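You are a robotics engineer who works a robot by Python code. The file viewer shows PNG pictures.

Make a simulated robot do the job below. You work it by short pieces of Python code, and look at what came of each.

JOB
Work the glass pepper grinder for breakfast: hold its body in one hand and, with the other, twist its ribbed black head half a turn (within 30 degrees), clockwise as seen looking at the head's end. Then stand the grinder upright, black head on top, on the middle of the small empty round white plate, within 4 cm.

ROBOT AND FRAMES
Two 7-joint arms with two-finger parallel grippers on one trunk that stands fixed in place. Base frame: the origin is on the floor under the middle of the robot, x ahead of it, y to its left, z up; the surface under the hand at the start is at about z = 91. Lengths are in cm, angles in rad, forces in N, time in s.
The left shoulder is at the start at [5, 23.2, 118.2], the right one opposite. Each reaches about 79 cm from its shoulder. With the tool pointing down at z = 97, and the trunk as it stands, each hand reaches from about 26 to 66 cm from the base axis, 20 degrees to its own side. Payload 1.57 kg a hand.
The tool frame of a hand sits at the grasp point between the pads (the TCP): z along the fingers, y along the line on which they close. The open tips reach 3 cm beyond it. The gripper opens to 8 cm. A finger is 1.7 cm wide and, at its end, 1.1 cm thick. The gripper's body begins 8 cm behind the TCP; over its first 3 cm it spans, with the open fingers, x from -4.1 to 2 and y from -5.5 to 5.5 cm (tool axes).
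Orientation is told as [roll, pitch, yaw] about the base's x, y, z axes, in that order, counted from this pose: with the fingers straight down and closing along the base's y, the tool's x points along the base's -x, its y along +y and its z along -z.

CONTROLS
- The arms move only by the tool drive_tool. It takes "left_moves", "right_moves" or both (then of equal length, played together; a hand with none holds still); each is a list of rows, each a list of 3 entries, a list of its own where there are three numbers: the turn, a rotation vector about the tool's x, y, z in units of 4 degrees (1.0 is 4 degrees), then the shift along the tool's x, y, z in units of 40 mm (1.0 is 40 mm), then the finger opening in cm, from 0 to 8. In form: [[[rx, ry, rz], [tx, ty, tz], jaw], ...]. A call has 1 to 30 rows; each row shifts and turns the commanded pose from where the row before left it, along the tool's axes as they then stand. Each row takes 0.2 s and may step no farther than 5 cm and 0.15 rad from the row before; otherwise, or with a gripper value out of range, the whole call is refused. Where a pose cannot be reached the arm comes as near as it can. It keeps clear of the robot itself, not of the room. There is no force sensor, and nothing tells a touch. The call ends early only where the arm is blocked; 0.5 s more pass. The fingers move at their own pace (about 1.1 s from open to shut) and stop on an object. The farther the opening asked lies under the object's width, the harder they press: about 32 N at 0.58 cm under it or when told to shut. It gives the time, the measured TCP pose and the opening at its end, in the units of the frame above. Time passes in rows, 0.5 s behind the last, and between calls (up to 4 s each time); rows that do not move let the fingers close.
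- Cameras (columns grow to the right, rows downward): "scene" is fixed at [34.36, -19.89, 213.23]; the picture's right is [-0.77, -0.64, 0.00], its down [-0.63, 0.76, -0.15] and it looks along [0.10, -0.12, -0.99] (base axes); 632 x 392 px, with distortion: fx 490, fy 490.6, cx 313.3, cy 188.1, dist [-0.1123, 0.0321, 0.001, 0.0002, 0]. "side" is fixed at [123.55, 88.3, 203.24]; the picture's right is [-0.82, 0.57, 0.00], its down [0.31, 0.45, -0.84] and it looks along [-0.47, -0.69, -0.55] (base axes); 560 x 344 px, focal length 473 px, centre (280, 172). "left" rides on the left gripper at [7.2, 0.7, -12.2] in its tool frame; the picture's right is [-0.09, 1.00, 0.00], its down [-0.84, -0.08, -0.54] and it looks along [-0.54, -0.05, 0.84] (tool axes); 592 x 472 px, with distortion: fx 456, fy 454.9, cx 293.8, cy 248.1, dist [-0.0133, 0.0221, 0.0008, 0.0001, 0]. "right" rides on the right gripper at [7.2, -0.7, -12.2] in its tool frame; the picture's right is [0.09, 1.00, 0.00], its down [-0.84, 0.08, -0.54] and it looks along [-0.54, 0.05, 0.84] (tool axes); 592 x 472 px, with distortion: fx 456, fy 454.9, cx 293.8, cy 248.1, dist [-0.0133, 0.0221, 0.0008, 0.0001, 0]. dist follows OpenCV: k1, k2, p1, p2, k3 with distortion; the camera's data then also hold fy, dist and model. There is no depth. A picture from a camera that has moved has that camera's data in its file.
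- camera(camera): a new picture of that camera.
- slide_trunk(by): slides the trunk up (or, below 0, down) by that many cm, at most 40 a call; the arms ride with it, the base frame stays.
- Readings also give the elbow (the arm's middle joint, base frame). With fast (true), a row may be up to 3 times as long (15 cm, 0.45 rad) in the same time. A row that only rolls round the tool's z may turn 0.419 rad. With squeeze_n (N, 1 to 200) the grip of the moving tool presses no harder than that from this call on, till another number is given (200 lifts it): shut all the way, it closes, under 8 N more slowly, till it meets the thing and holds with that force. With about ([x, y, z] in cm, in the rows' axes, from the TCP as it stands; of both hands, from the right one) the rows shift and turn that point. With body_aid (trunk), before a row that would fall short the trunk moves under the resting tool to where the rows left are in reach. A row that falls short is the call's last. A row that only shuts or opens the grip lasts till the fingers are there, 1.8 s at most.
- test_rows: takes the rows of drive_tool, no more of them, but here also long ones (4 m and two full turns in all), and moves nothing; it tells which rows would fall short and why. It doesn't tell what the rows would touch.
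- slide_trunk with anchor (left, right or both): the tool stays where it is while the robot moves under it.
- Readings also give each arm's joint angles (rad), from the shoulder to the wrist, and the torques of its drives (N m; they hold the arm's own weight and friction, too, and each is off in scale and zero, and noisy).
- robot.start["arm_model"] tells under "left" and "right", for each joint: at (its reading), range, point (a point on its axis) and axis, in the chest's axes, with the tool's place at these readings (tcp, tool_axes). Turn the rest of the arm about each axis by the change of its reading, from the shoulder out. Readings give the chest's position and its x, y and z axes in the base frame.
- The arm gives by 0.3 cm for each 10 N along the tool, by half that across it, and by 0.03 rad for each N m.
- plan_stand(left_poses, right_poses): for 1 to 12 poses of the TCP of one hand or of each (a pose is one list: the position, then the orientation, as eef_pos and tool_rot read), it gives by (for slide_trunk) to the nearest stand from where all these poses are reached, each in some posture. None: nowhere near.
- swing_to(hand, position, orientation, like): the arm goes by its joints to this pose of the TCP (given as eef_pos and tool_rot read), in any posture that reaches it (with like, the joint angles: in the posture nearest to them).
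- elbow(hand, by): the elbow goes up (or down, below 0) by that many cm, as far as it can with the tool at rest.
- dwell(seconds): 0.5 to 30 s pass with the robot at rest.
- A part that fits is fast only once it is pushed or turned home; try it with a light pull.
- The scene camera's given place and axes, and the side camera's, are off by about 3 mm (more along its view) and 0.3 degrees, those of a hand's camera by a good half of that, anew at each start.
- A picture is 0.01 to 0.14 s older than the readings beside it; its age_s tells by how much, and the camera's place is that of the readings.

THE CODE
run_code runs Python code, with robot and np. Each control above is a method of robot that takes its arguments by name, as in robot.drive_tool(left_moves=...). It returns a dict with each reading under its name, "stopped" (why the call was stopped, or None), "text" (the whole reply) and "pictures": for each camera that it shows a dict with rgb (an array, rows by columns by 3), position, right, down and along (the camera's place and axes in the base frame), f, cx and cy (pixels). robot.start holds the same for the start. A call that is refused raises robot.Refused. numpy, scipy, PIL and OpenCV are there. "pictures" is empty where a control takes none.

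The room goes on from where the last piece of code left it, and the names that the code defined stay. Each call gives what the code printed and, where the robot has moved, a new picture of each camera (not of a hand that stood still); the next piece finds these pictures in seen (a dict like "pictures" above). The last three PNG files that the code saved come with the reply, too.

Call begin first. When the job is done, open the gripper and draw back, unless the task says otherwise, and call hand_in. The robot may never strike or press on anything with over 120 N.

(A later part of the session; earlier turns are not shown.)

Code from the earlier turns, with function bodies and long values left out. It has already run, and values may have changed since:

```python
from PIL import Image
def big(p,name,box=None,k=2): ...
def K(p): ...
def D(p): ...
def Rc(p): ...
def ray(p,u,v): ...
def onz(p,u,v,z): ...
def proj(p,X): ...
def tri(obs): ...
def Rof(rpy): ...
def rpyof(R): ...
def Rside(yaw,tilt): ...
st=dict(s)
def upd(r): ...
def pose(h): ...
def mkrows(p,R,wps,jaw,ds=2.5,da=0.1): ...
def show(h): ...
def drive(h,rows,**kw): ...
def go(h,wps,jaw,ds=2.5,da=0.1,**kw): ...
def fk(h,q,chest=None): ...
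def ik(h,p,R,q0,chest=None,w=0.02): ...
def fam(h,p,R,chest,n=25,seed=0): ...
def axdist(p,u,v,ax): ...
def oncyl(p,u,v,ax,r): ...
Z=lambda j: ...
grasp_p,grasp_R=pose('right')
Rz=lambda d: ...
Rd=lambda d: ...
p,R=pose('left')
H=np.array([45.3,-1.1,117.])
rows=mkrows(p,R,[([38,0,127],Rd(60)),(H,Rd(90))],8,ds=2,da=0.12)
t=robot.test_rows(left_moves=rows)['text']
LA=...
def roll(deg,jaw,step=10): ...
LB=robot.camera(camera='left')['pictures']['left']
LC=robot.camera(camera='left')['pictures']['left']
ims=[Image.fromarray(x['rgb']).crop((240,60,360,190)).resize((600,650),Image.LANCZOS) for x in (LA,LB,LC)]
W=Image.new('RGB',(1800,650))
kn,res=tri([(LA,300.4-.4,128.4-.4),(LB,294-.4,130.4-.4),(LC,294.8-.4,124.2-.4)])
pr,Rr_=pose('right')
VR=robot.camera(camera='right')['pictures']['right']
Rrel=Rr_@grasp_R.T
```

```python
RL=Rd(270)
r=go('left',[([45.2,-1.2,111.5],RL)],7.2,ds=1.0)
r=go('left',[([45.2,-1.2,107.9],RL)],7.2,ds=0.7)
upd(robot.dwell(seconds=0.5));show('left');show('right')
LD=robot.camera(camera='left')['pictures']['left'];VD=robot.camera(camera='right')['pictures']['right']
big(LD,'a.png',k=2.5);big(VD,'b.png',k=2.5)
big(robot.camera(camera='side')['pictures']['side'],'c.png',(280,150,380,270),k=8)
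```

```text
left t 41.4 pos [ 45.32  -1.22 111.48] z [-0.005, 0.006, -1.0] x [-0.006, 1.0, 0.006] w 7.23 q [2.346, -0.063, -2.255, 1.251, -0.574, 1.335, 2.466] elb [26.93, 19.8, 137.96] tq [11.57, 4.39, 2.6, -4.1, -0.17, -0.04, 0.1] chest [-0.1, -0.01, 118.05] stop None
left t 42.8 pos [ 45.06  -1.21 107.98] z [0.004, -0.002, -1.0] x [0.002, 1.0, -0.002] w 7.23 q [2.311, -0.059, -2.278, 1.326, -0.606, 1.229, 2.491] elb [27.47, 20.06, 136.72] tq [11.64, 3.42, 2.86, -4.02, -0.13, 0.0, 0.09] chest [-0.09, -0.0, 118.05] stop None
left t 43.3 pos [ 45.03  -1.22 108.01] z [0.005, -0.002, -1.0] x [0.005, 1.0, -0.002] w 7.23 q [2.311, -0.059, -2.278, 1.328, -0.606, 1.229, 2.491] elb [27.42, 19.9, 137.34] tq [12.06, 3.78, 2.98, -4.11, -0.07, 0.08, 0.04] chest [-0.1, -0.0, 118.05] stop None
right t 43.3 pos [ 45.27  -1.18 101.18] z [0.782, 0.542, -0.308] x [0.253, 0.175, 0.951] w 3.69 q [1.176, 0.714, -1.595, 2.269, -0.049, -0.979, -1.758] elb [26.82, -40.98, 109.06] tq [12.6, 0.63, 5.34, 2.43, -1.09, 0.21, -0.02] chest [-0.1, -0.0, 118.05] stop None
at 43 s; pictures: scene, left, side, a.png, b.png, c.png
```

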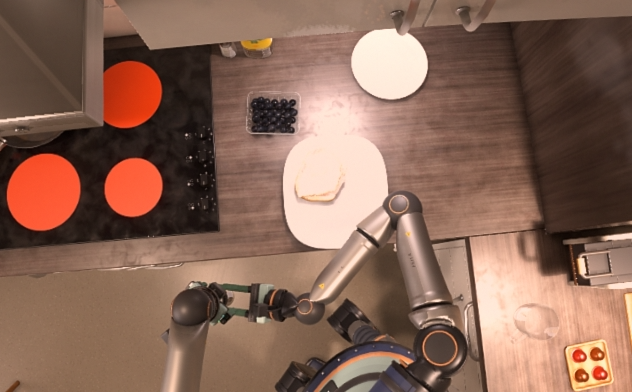

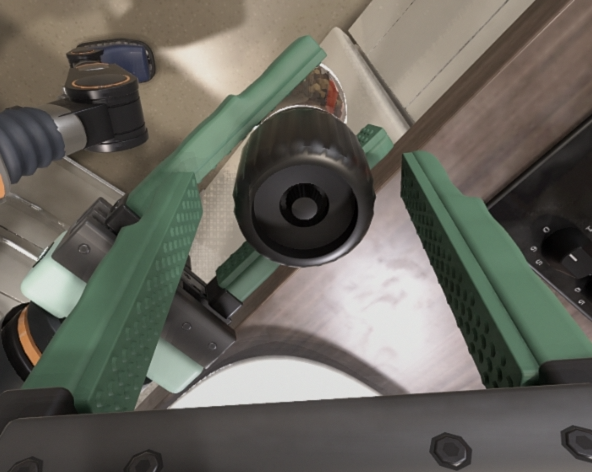

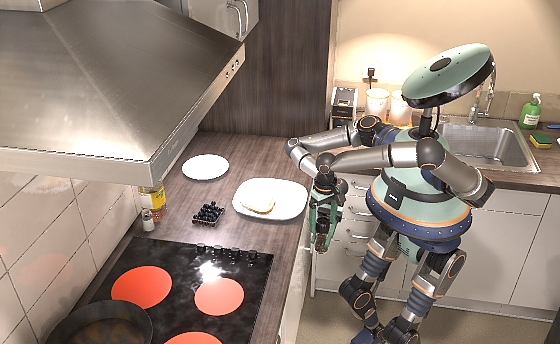

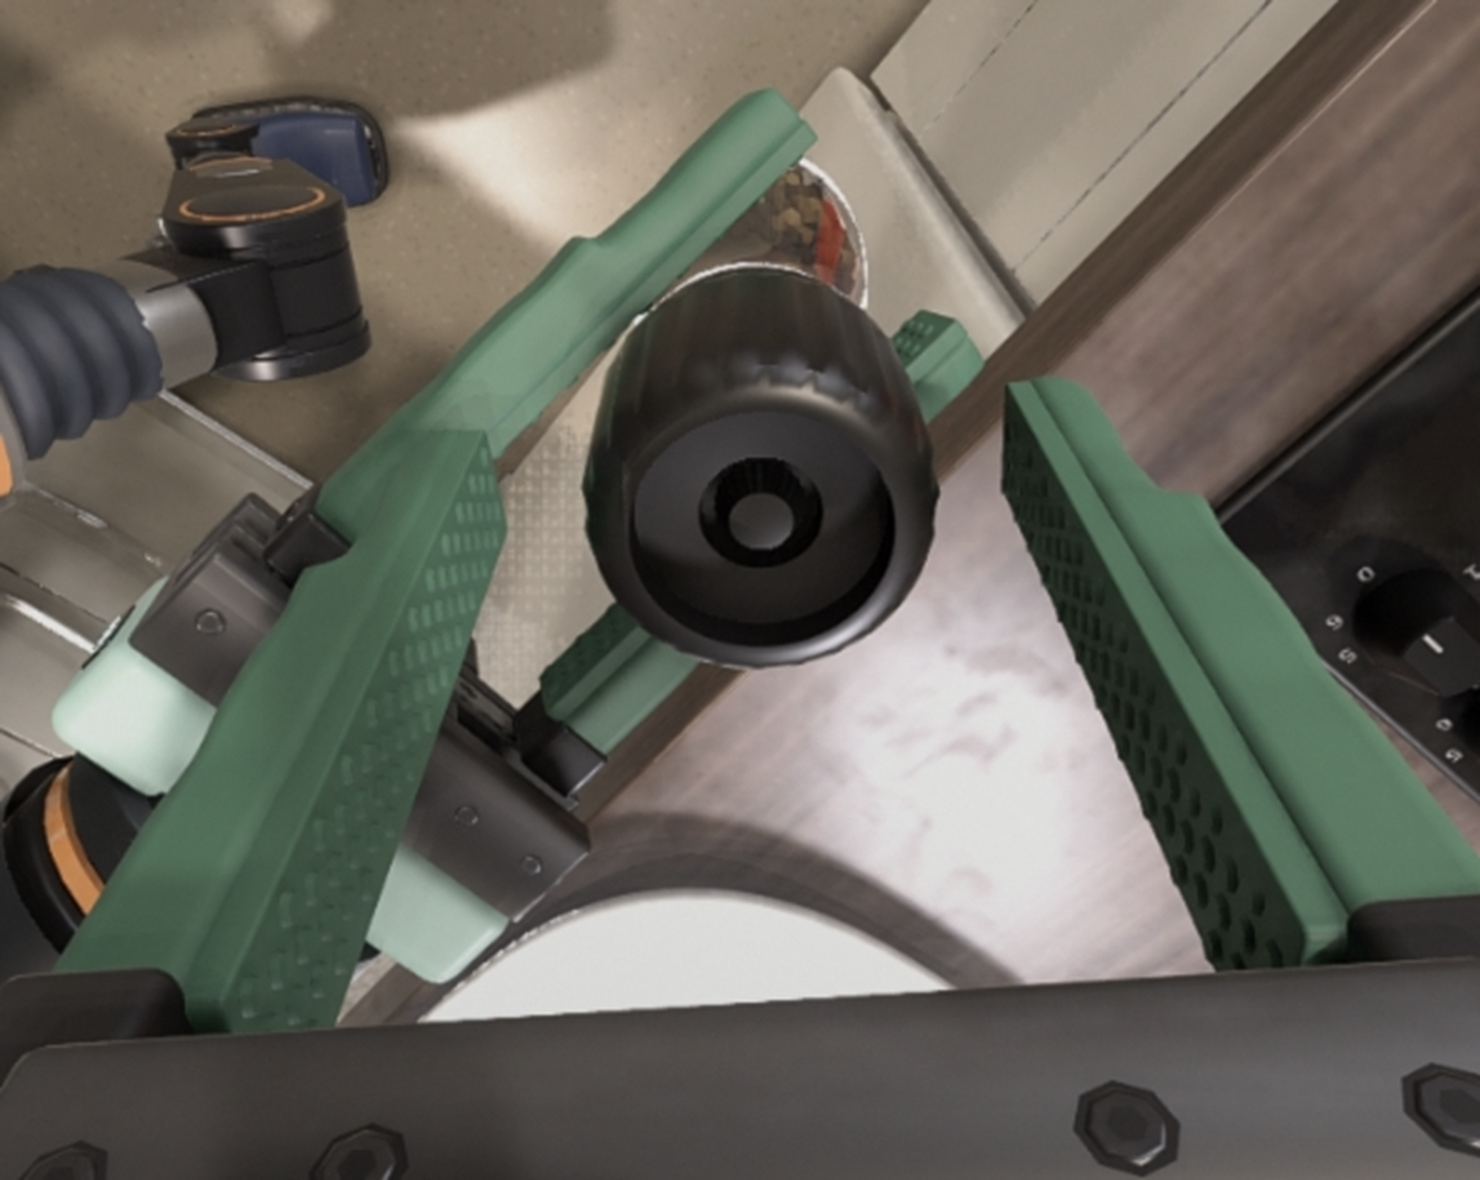

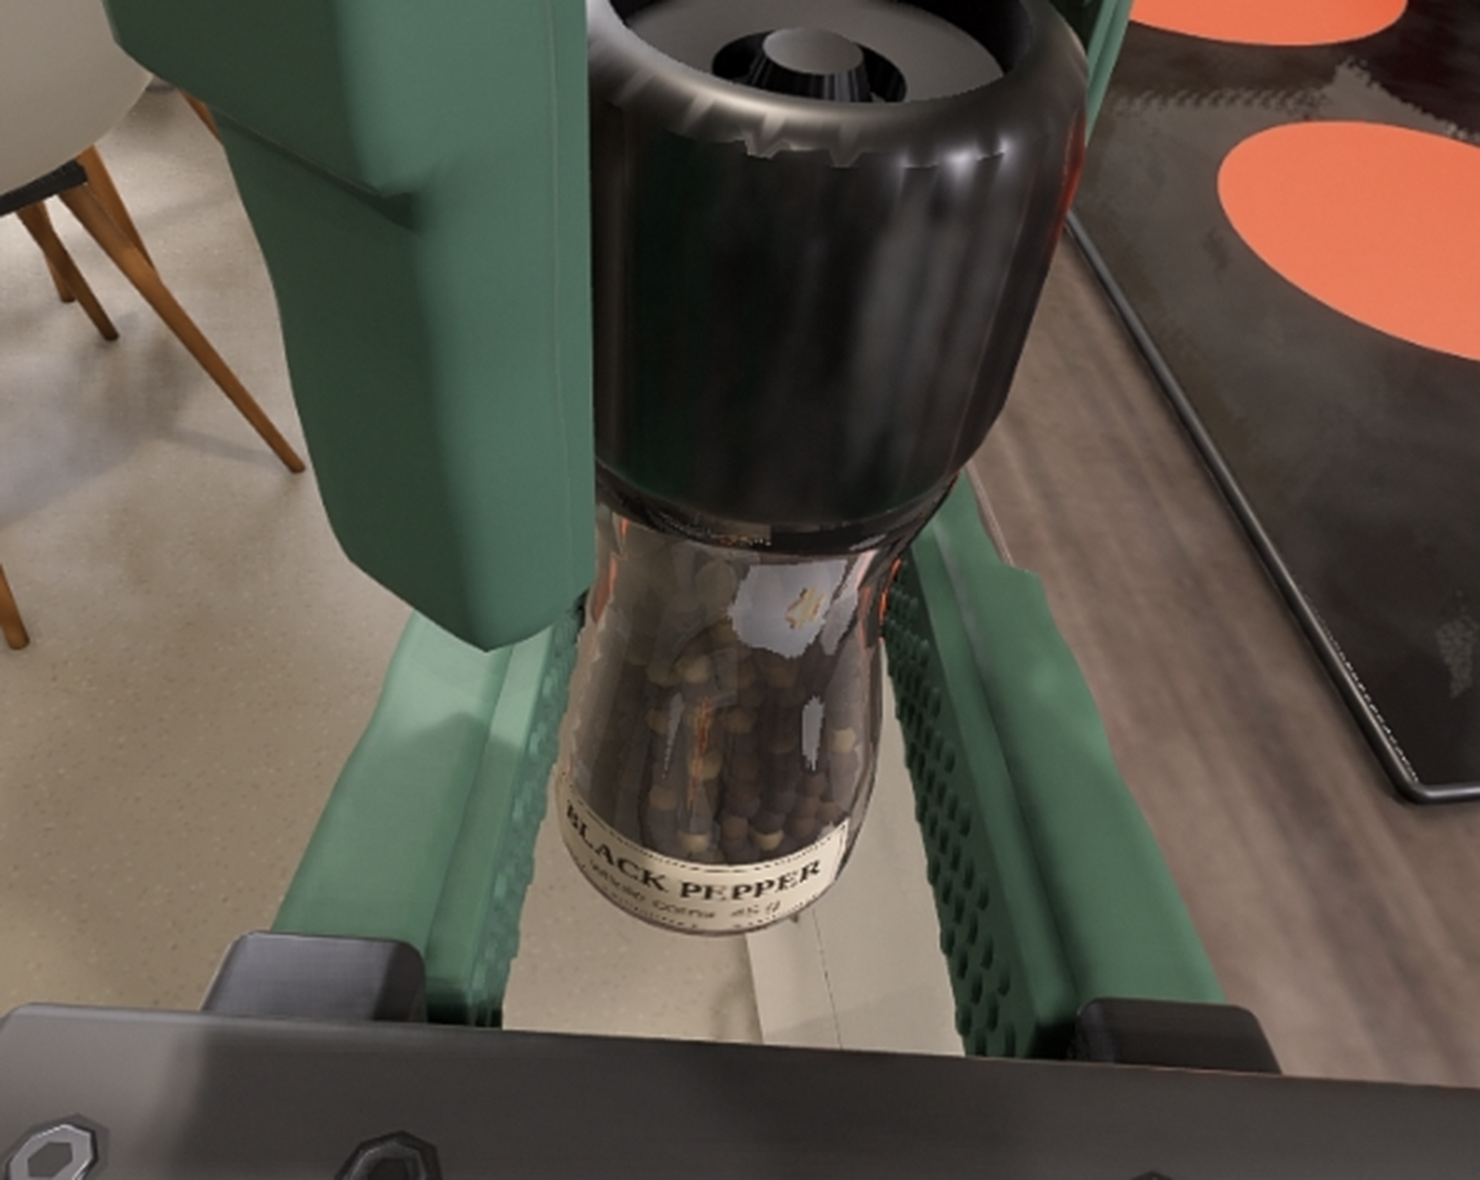

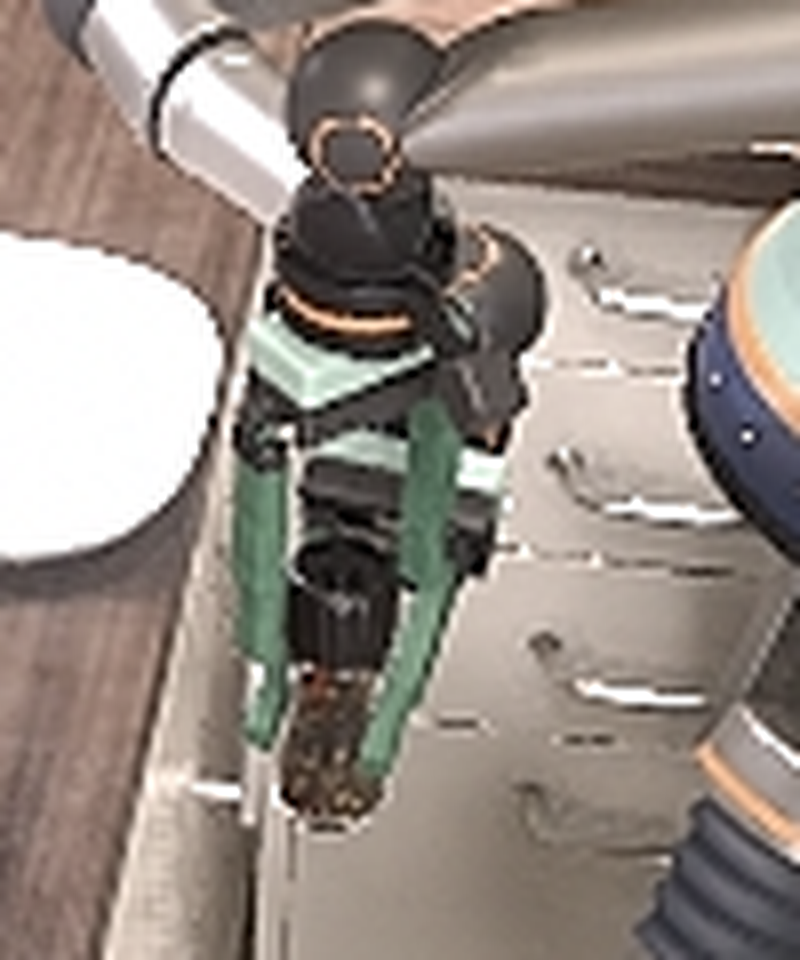

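```python
pl,Rl=pose('left')
c=np.array([proj(LD,pl+Rl@t)[0]*2.5 for t in ([.85,-3.6,3],[-.85,-3.6,3],[.85,3.6,3],[-.85,3.6,3])]);print(c,c.mean(0))
obs=np.array([(485,432),(507,527),(1006,383),(1002,487)]);off=(obs.mean(0)-c.mean(0))/2.5;print(off)
for z in (107.1,107.4,107.7):
    X=onz(LD,761/2.5-off[0],521/2.5-off[1],z);print(z,X,Rl.T@(X-pl))
    print('   hover',[onz(c_,u-off[0],v-off[1],z) for c_,u,v in ((LA,300.4,128.4),(LB,294,130.4),(LC,294.8,124.2))])
print(tri([(LA,300.4-off[0],128.4-off[1]),(LB,294-off[0],130.4-off[1]),(LC,294.8-off[0],124.2-off[1]),(LD,761/2.5-off[0],521/2.5-off[1])]))
```

```text
[[472.8  438.13]
 [496.69 541.17]
 [976.66 395.75]
 [973.99 503.3 ]] [730.04 469.59]
[ 7.99 -4.93]
107.1 [ 45.23  -1.14 107.1 ] [0.08 0.2  0.91]
   hover [array([ 45.34,  -1.03, 107.1 ]), array([ 45.12,  -0.96, 107.1 ]), array([ 44.98,  -1.23, 107.1 ])]
107.4 [ 45.25  -0.98 107.4 ] [0.24 0.21 0.61]
   hover [array([ 45.33,  -1.13, 107.4 ]), array([ 45.22,  -0.98, 107.4 ]), array([ 44.99,  -1.13, 107.4 ])]
107.7 [ 45.26  -0.82 107.7 ] [0.4  0.23 0.31]
   hover [array([ 45.32,  -1.23, 107.7 ]), array([ 45.32,  -0.99, 107.7 ]), array([ 45.  ,  -1.03, 107.7 ])]
(array([ 45.19,  -1.06, 107.34]), [0.15, 0.09, 0.22, 0.07])
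at 43 s; pictures: none, as the robot has not moved
```

```python
r=drive('left',[[[0,0,0],[0.08/4,0.15/4,0.15/4],7.2],Z(5.6),Z(5.6)])
upd(robot.dwell(seconds=0.5))
LE=robot.camera(camera='left')['pictures']['left'];big(LE,'a.png',(150,60,450,320),k=4)
show('left')
```

```text
left t 44.2 pos [ 45.29  -1.02 107.9 ] z [0.005, -0.002, -1.0] x [0.005, 1.0, -0.002] w 5.61 q [2.307, -0.058, -2.279, 1.325, -0.607, 1.229, 2.485] elb [27.38, 20.06, 137.08] tq [11.46, 3.87, 2.96, -4.07, -0.08, 0.02, 0.08] chest [-0.1, -0.0, 118.05] stop None
left t 44.7 pos [ 45.29  -1.02 107.9 ] z [0.005, -0.002, -1.0] x [0.005, 1.0, -0.002] w 5.61 q [2.307, -0.058, -2.279, 1.325, -0.607, 1.229, 2.485] elb [27.38, 20.06, 137.08] tq [11.65, 3.65, 2.91, -4.12, -0.08, 0.04, 0.05] chest [-0.1, -0.0, 118.05] stop None
at 45 s; pictures: scene, left, side, a.png
```

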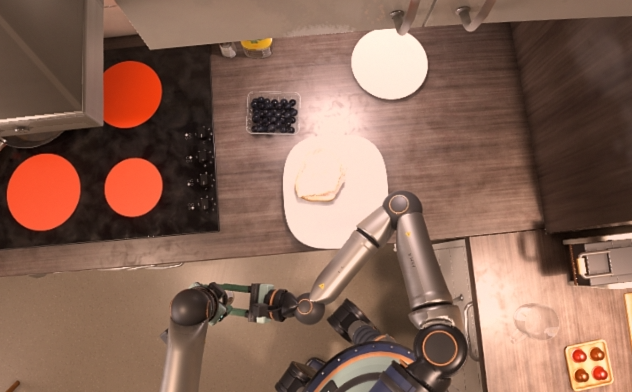

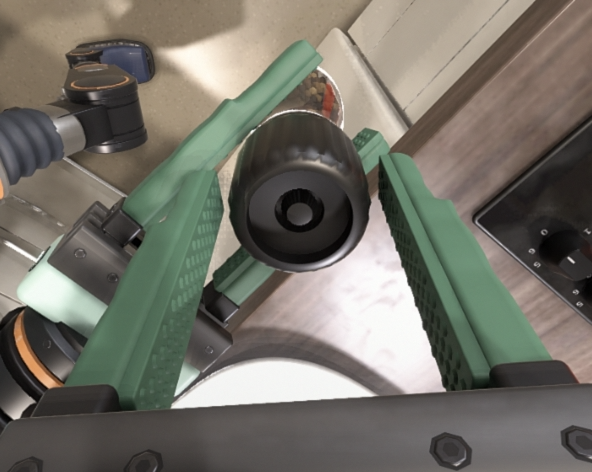

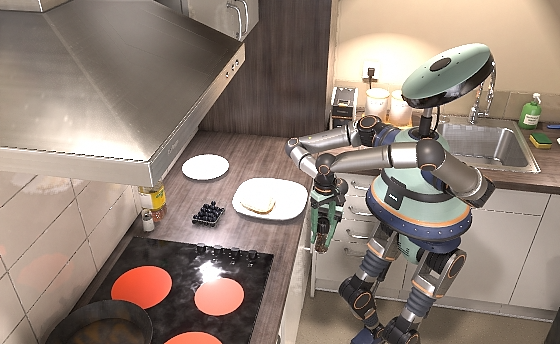

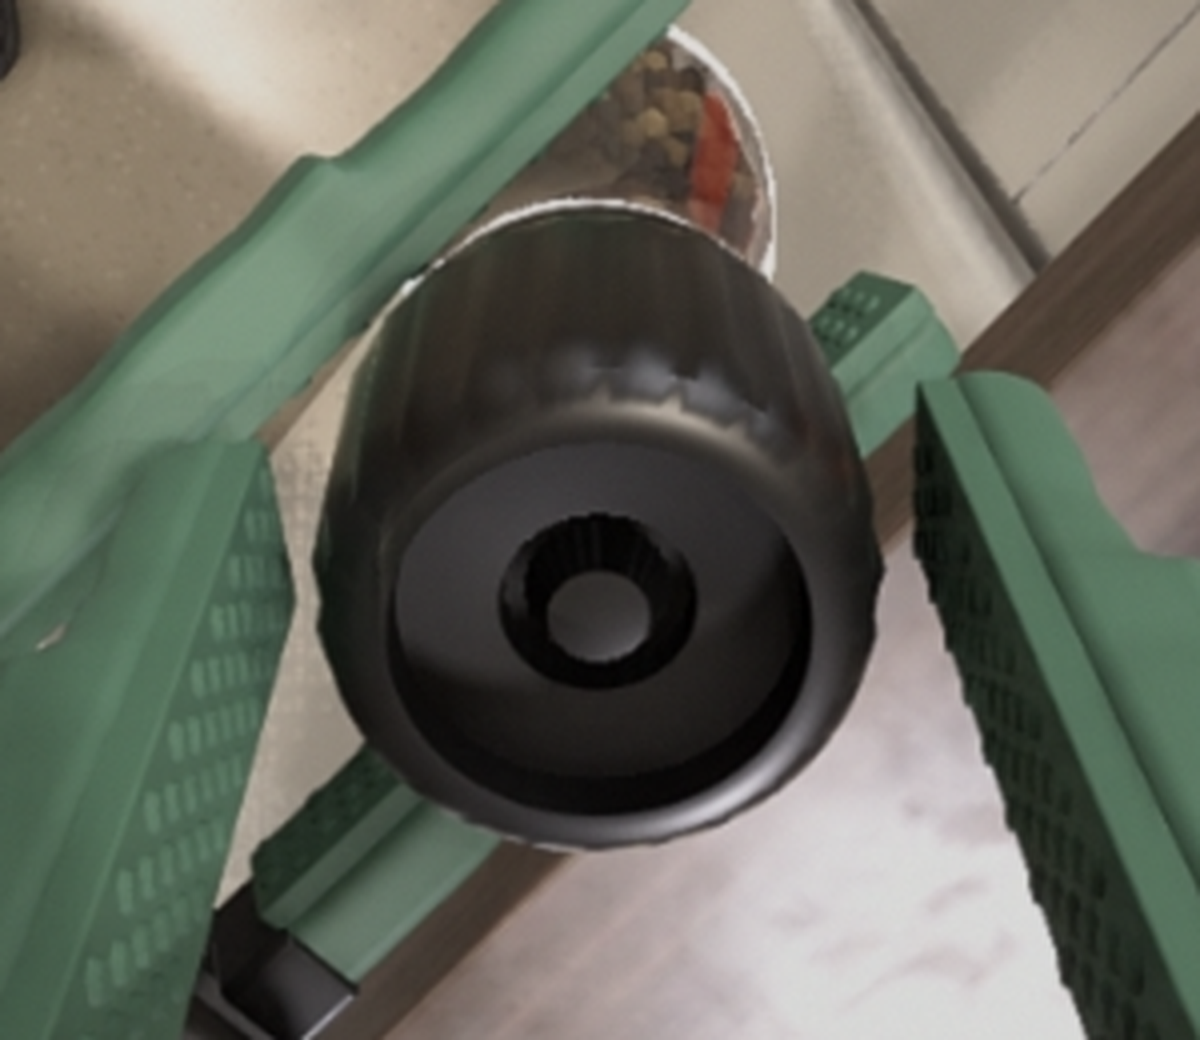

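```python
r=drive('left',[Z(0),Z(0),Z(0)],squeeze_n=30)
show('right')
TW=[]
def snap():
    a=robot.camera(camera='left')['pictures']['left'];b=robot.camera(camera='right')['pictures']['right']
    TW.append((a,b,pose('left'),pose('right'),st['left_width'],st['right_width']));return a,b
def pair(a,b,name):
    W=Image.new('RGB',(1700,900))
    W.paste(Image.fromarray(a['rgb']).crop((190,80,415,305)).resize((900,900),Image.LANCZOS),(0,0))
    W.paste(Image.fromarray(b['rgb']).crop((130,0,486,400)).resize((800,900),Image.LANCZOS),(900,0));W.save(name)
pair(*snap(),'a.png')
```

```text
left t 45.9 pos [ 45.31  -1.01 107.9 ] z [0.001, -0.003, -1.0] x [0.001, 1.0, -0.003] w 4.41 q [2.307, -0.058, -2.281, 1.323, -0.606, 1.229, 2.485] elb [27.57, 19.92, 137.21] tq [11.55, 3.44, 2.87, -4.24, -0.14, -0.04, 0.04] chest [-0.1, -0.0, 118.05] stop None
right t 45.9 pos [ 45.28  -1.17 101.17] z [0.78, 0.544, -0.31] x [0.255, 0.176, 0.951] w 3.69 q [1.176, 0.714, -1.595, 2.269, -0.047, -0.979, -1.758] elb [26.82, -40.98, 109.06] tq [12.6, 0.82, 5.31, 2.71, -1.13, 0.27, -0.03] chest [-0.1, -0.0, 118.05] stop None
at 46 s; pictures: scene, left, side, a.png
```

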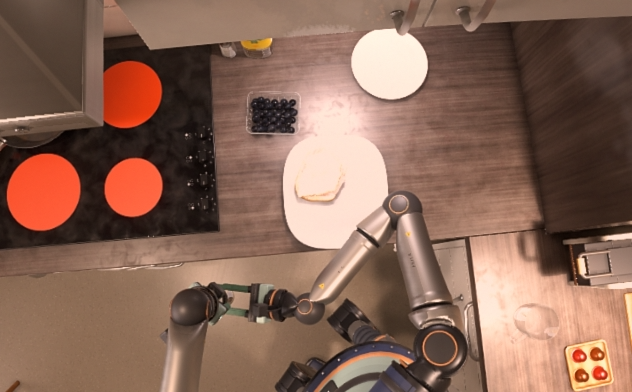

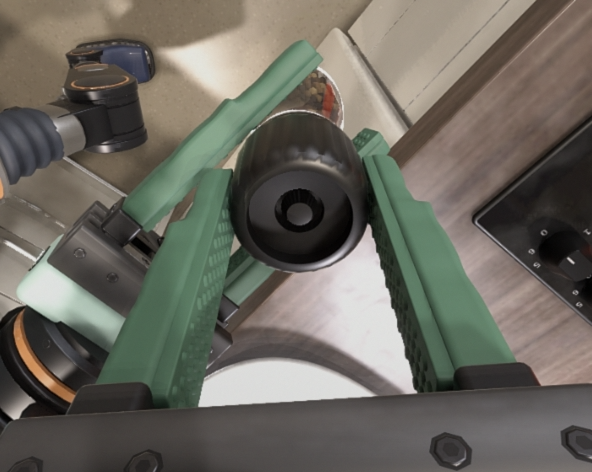

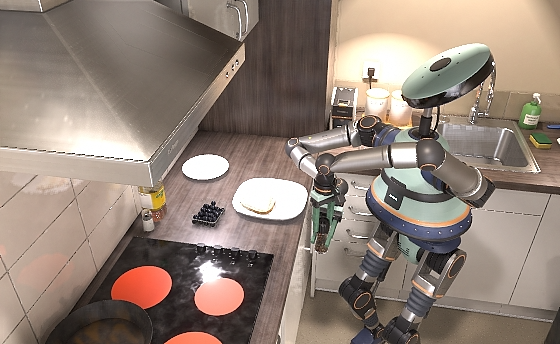

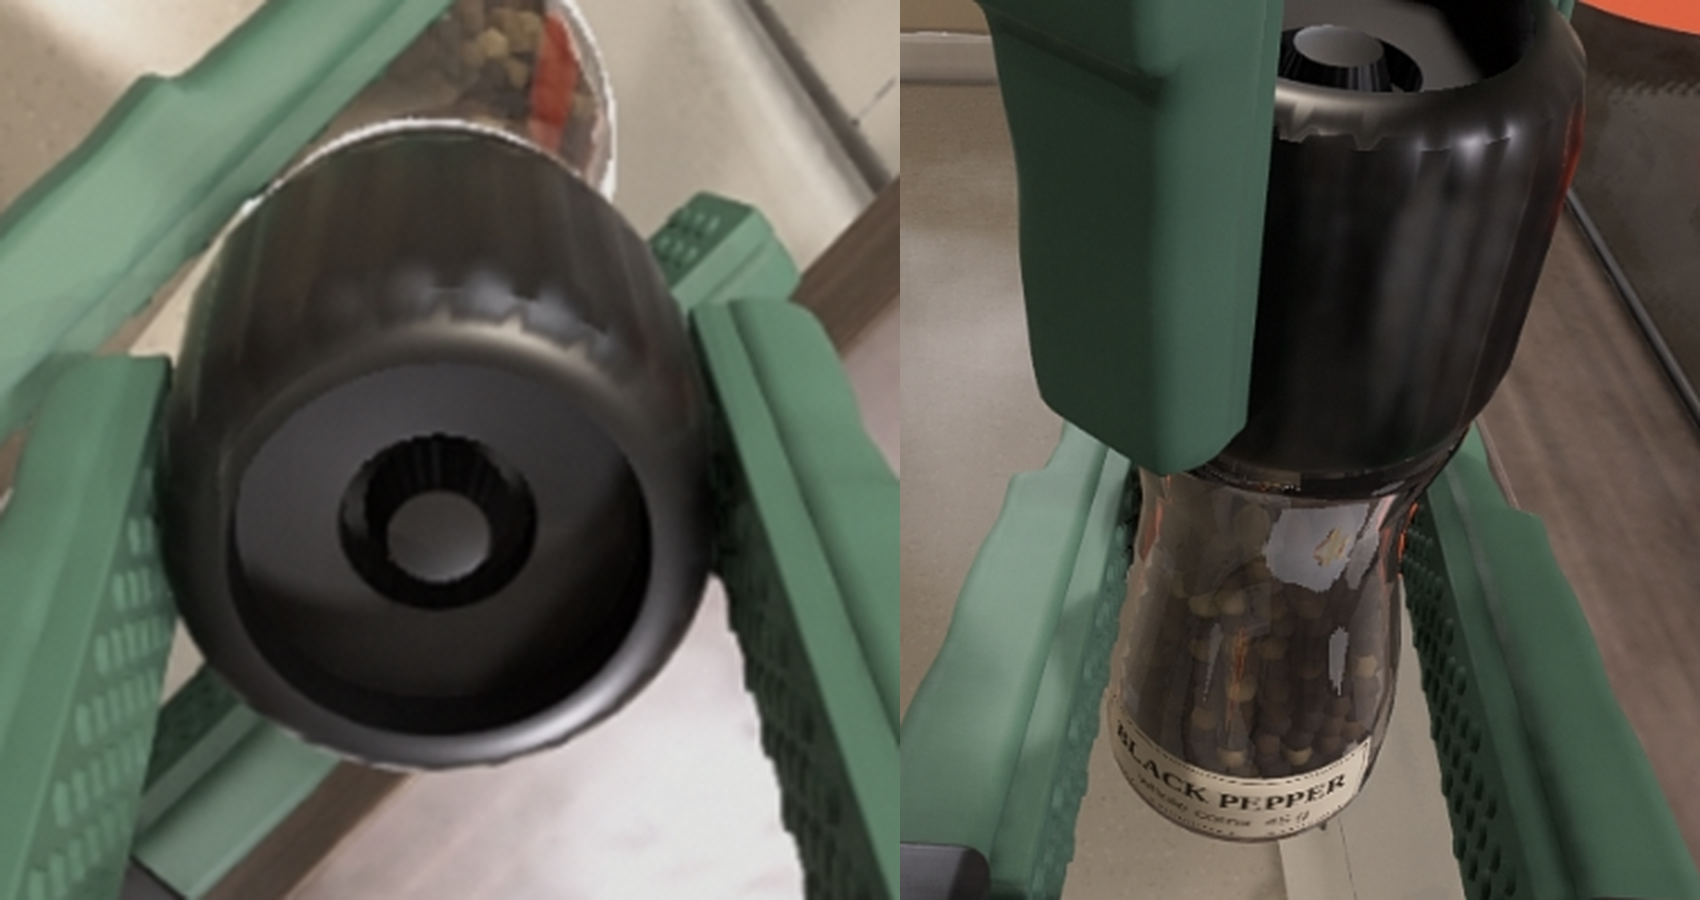

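```python
r=drive('left',roll(8,0,4));show('right');pair(*snap(),'a.png')
r=drive('left',roll(12,0,4));show('right');pair(*snap(),'b.png')
```

```text
left t 46.7 pos [ 45.3   -1.03 107.85] z [0.003, -0.001, -1.0] x [0.14, 0.99, -0.001] w 4.41 q [2.29, -0.045, -2.255, 1.321, -0.639, 1.241, 2.367] elb [27.85, 20.41, 136.52] tq [11.34, 3.9, 3.28, -4.15, -0.16, 0.11, -0.05] chest [-0.09, -0.0, 118.05] stop None
right t 46.7 pos [ 45.29  -1.18 101.12] z [0.781, 0.542, -0.311] x [0.256, 0.175, 0.951] w 3.69 q [1.175, 0.714, -1.595, 2.269, -0.049, -0.981, -1.756] elb [26.82, -40.98, 109.06] tq [13.4, 0.36, 5.61, 3.04, -1.09, 0.25, -0.12] chest [-0.09, -0.0, 118.05] stop None
left t 47.8 pos [ 45.14  -1.15 107.92] z [0.001, -0.004, -1.0] x [0.347, 0.938, -0.003] w 4.41 q [2.265, -0.024, -2.215, 1.325, -0.688, 1.26, 2.178] elb [28.51, 20.78, 135.92] tq [11.22, 3.72, 2.66, -3.16, -0.23, -0.13, 0.1] chest [-0.09, -0.0, 118.05] stop None
right t 47.8 pos [ 45.25  -1.08 100.91] z [0.779, 0.545, -0.31] x [0.255, 0.176, 0.951] w 3.69 q [1.175, 0.712, -1.597, 2.267, -0.049, -0.981, -1.758] elb [26.71, -41.11, 109.02] tq [13.81, 0.81, 6.14, 3.13, -1.46, 0.41, -0.06] chest [-0.09, -0.0, 118.05] stop None
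at 48 s; pictures: scene, left, side, a.png, b.png
```

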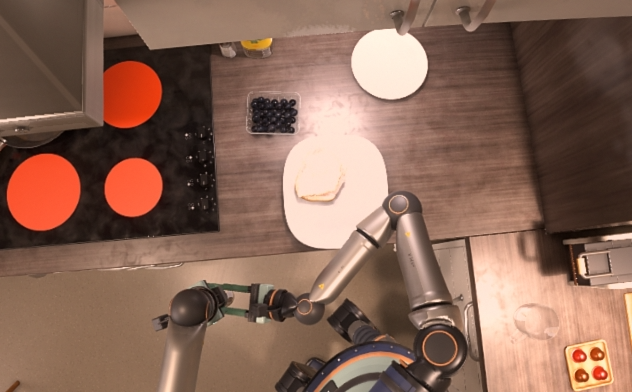

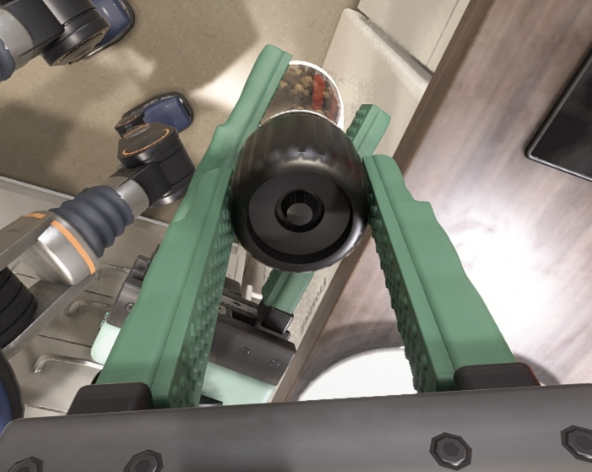

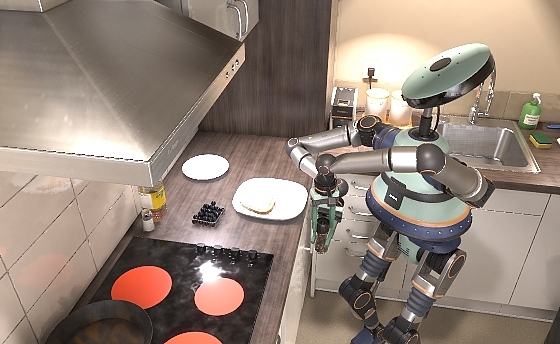

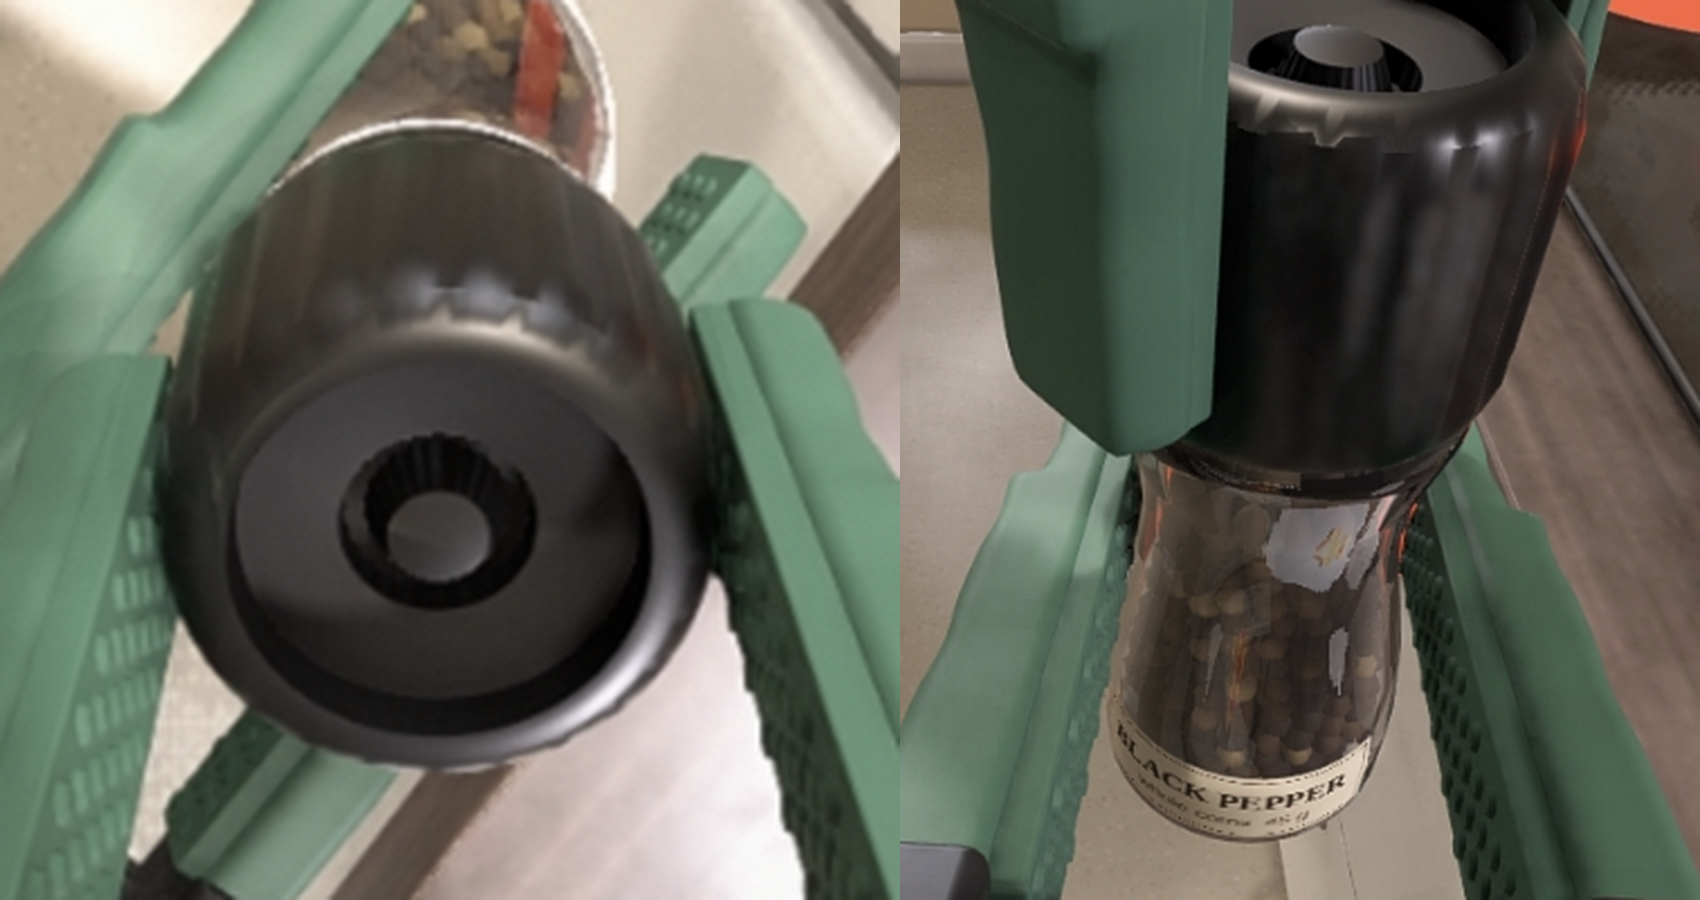

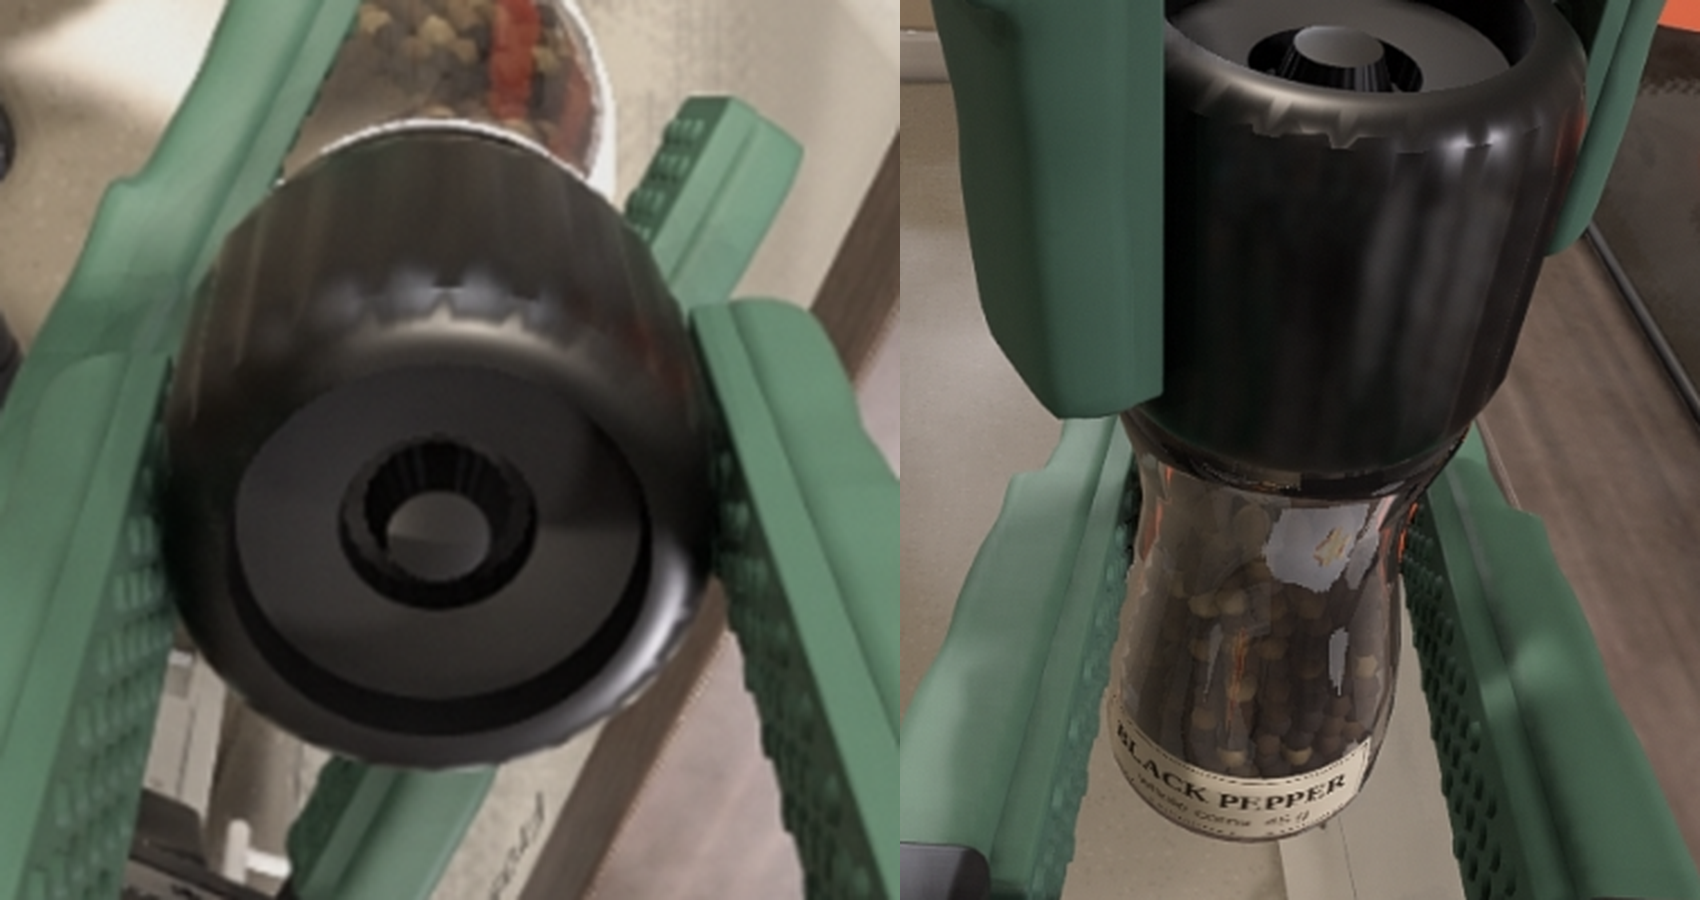

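```python
r=drive('left',roll(40,0,5));show('right');pair(*snap(),'a.png')
r=drive('left',roll(40,0,5));show('right');pair(*snap(),'b.png')
```

```text
left t 49.8 pos [ 45.15  -1.18 107.95] z [-0.004, -0.005, -1.0] x [0.867, 0.498, -0.006] w 4.41 q [2.183, 0.026, -2.087, 1.318, -0.827, 1.333, 1.553] elb [29.74, 22.14, 134.19] tq [10.75, 2.23, 3.41, -3.37, -0.34, -0.5, 0.03] chest [-0.1, -0.0, 118.05] stop None
right t 49.8 pos [ 45.29  -1.13 100.95] z [0.78, 0.543, -0.31] x [0.256, 0.173, 0.951] w 3.69 q [1.176, 0.714, -1.595, 2.267, -0.045, -0.979, -1.756] elb [26.79, -40.9, 108.96] tq [12.97, 0.05, 5.77, 3.46, -1.66, 0.71, -0.08] chest [-0.1, -0.0, 118.05] stop None
left t 51.8 pos [ 45.14  -1.14 107.91] z [-0.007, -0.003, -1.0] x [0.984, -0.181, -0.006] w 4.41 q [2.107, 0.066, -1.972, 1.319, -0.949, 1.4, 0.909] elb [30.9, 23.51, 132.41] tq [11.11, 2.62, 4.46, -2.98, -0.43, -0.81, -0.04] chest [-0.09, -0.01, 118.05] stop None
right t 51.8 pos [ 45.28  -1.14 100.94] z [0.782, 0.542, -0.308] x [0.253, 0.175, 0.951] w 3.69 q [1.175, 0.714, -1.597, 2.267, -0.049, -0.981, -1.758] elb [26.79, -40.9, 108.96] tq [13.75, -1.14, 5.78, 4.04, -1.49, 0.8, -0.06] chest [-0.09, -0.01, 118.05] stop None
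at 52 s; pictures: scene, left, side, a.png, b.png
```

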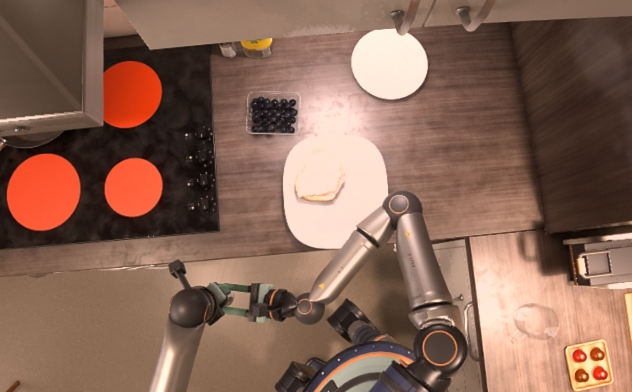

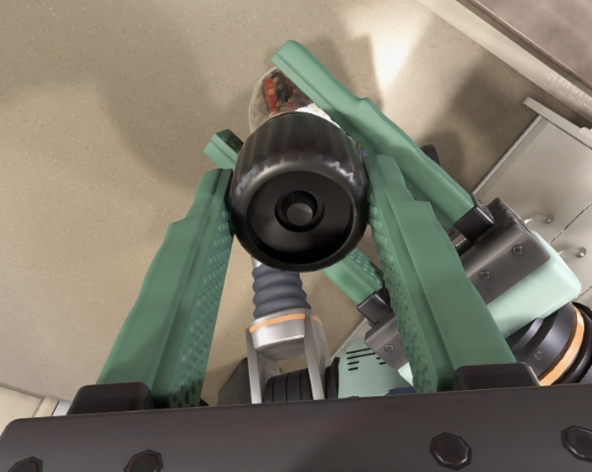

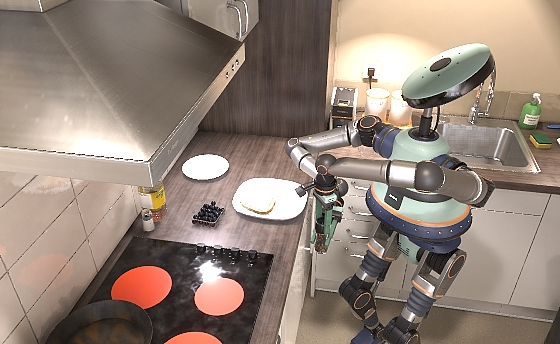

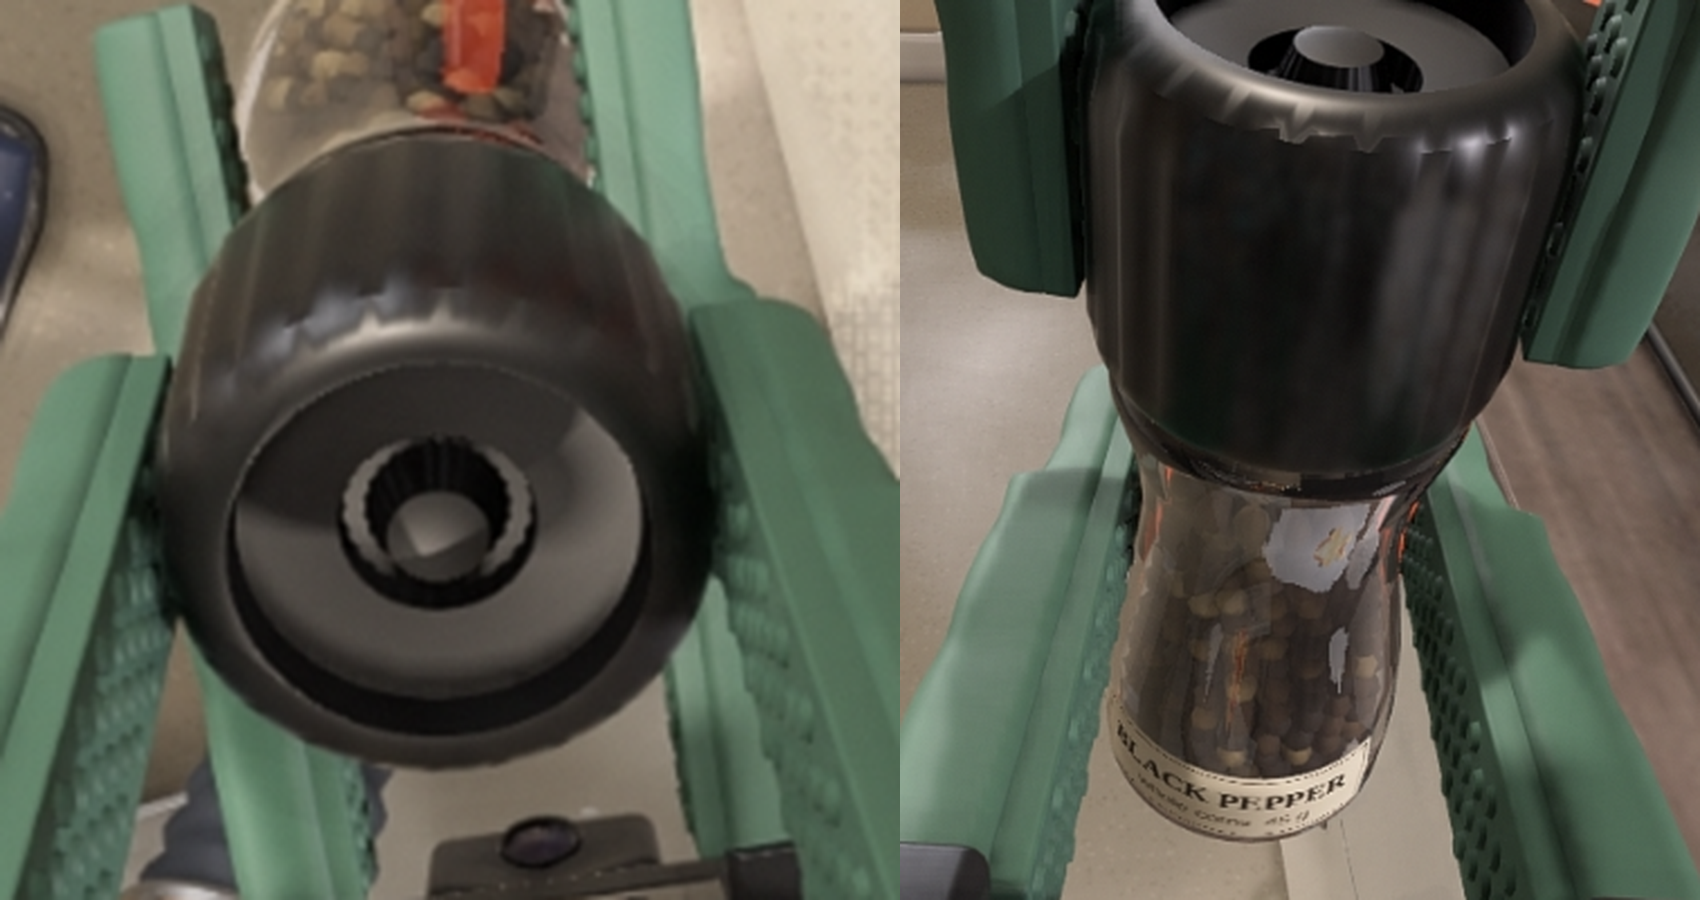

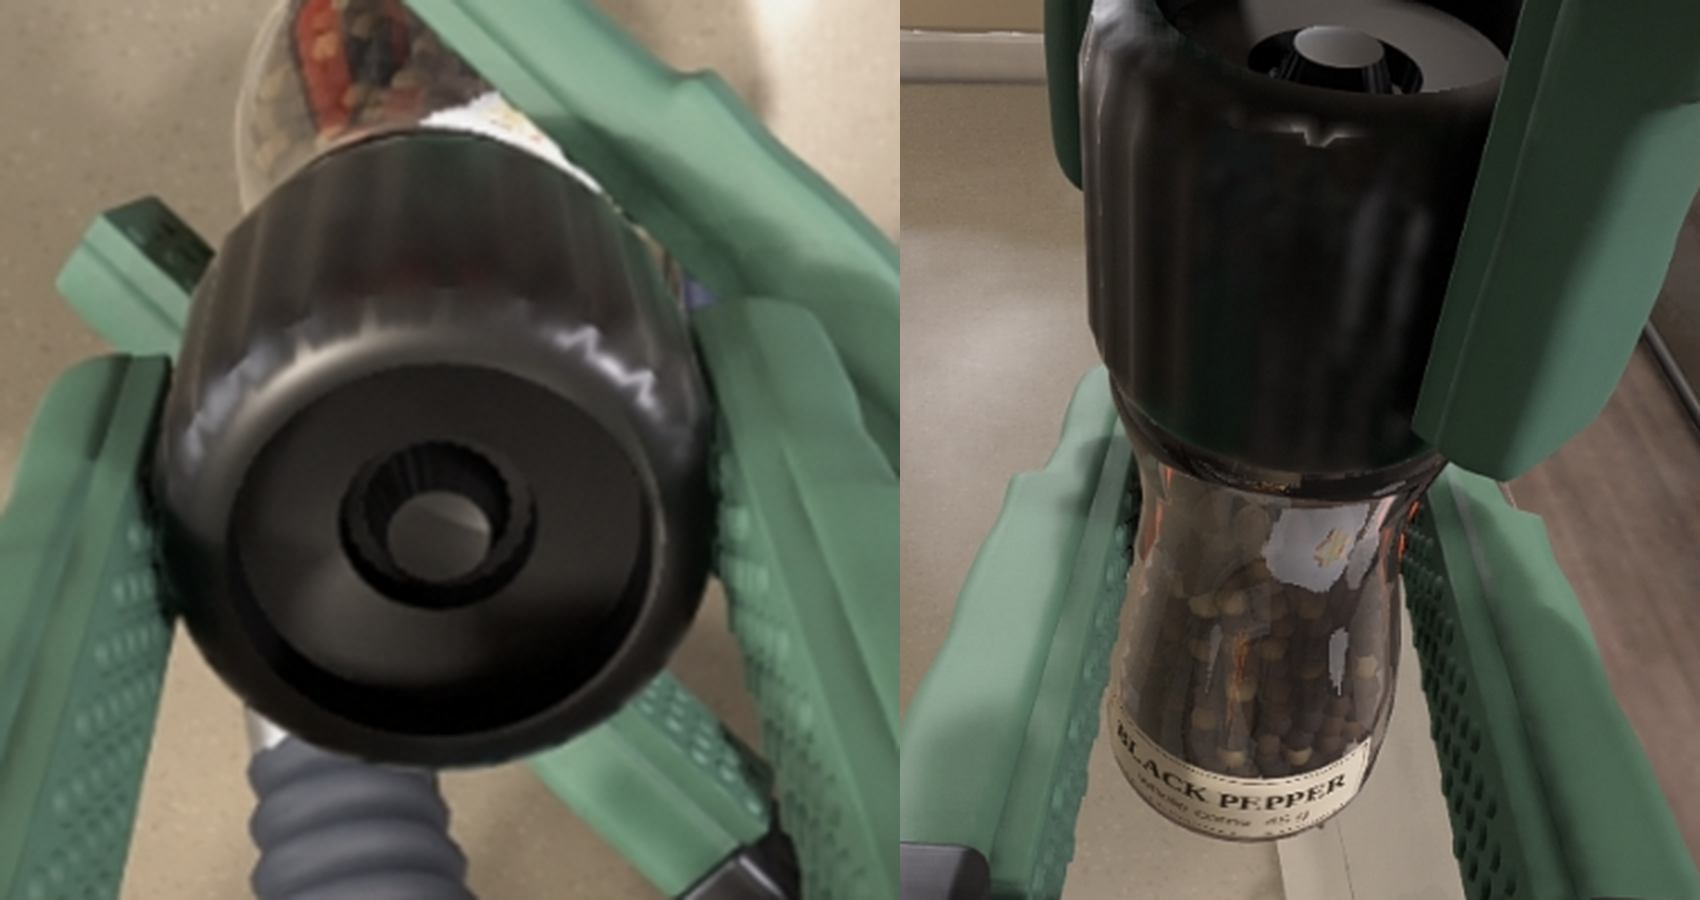

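```python
r=drive('left',roll(40,0,5));show('right');pair(*snap(),'a.png')
r=drive('left',roll(40,0,5));show('right');pair(*snap(),'b.png')
def yawx(R): return np.degrees(np.arctan2(R[1,0],R[0,0]))
print([round(yawx(t[2][1])-yawx(t[3][1])-(yawx(TW[0][2][1])-yawx(TW[0][3][1])),1) for t in TW])
```

```text
left t 53.7 pos [ 45.21  -1.1  107.87] z [-0.001, 0.0, -1.0] x [0.64, -0.769, -0.001] w 4.41 q [2.053, 0.086, -1.89, 1.319, -1.031, 1.454, 0.246] elb [31.37, 23.89, 131.21] tq [11.72, 2.43, 5.08, -3.24, -0.35, -0.74, -0.05] chest [-0.1, -0.0, 118.04] stop None
right t 53.7 pos [ 45.27  -1.14 100.99] z [0.783, 0.541, -0.308] x [0.252, 0.177, 0.951] w 3.69 q [1.176, 0.714, -1.597, 2.269, -0.051, -0.983, -1.759] elb [26.79, -40.9, 108.96] tq [13.41, -0.81, 5.6, 4.18, -1.09, 0.76, -0.02] chest [-0.1, -0.0, 118.04] stop None
left t 55.6 pos [ 45.23  -1.1  107.83] z [0.0, 0.002, -1.0] x [-0.002, -1.0, -0.002] w 4.41 q [1.99, 0.101, -1.798, 1.321, -1.124, 1.515, -0.415] elb [32.24, 24.27, 129.71] tq [11.52, 1.91, 5.03, -2.43, -0.37, -0.74, -0.04] chest [-0.1, -0.0, 118.04] stop None
right t 55.6 pos [ 45.25  -1.14 100.95] z [0.782, 0.542, -0.308] x [0.251, 0.178, 0.951] w 3.69 q [1.175, 0.714, -1.597, 2.269, -0.052, -0.983, -1.759] elb [26.79, -40.9, 108.96] tq [13.8, -1.32, 5.96, 3.8, -1.32, 0.83, 0.04] chest [-0.1, -0.0, 118.04] stop None
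[np.float64(0.0), np.float64(-7.6), np.float64(-20.2), np.float64(-59.4), np.float64(-100.4), np.float64(-140.5), np.float64(-180.7)]
at 56 s; pictures: scene, left, side, a.png, b.png
```

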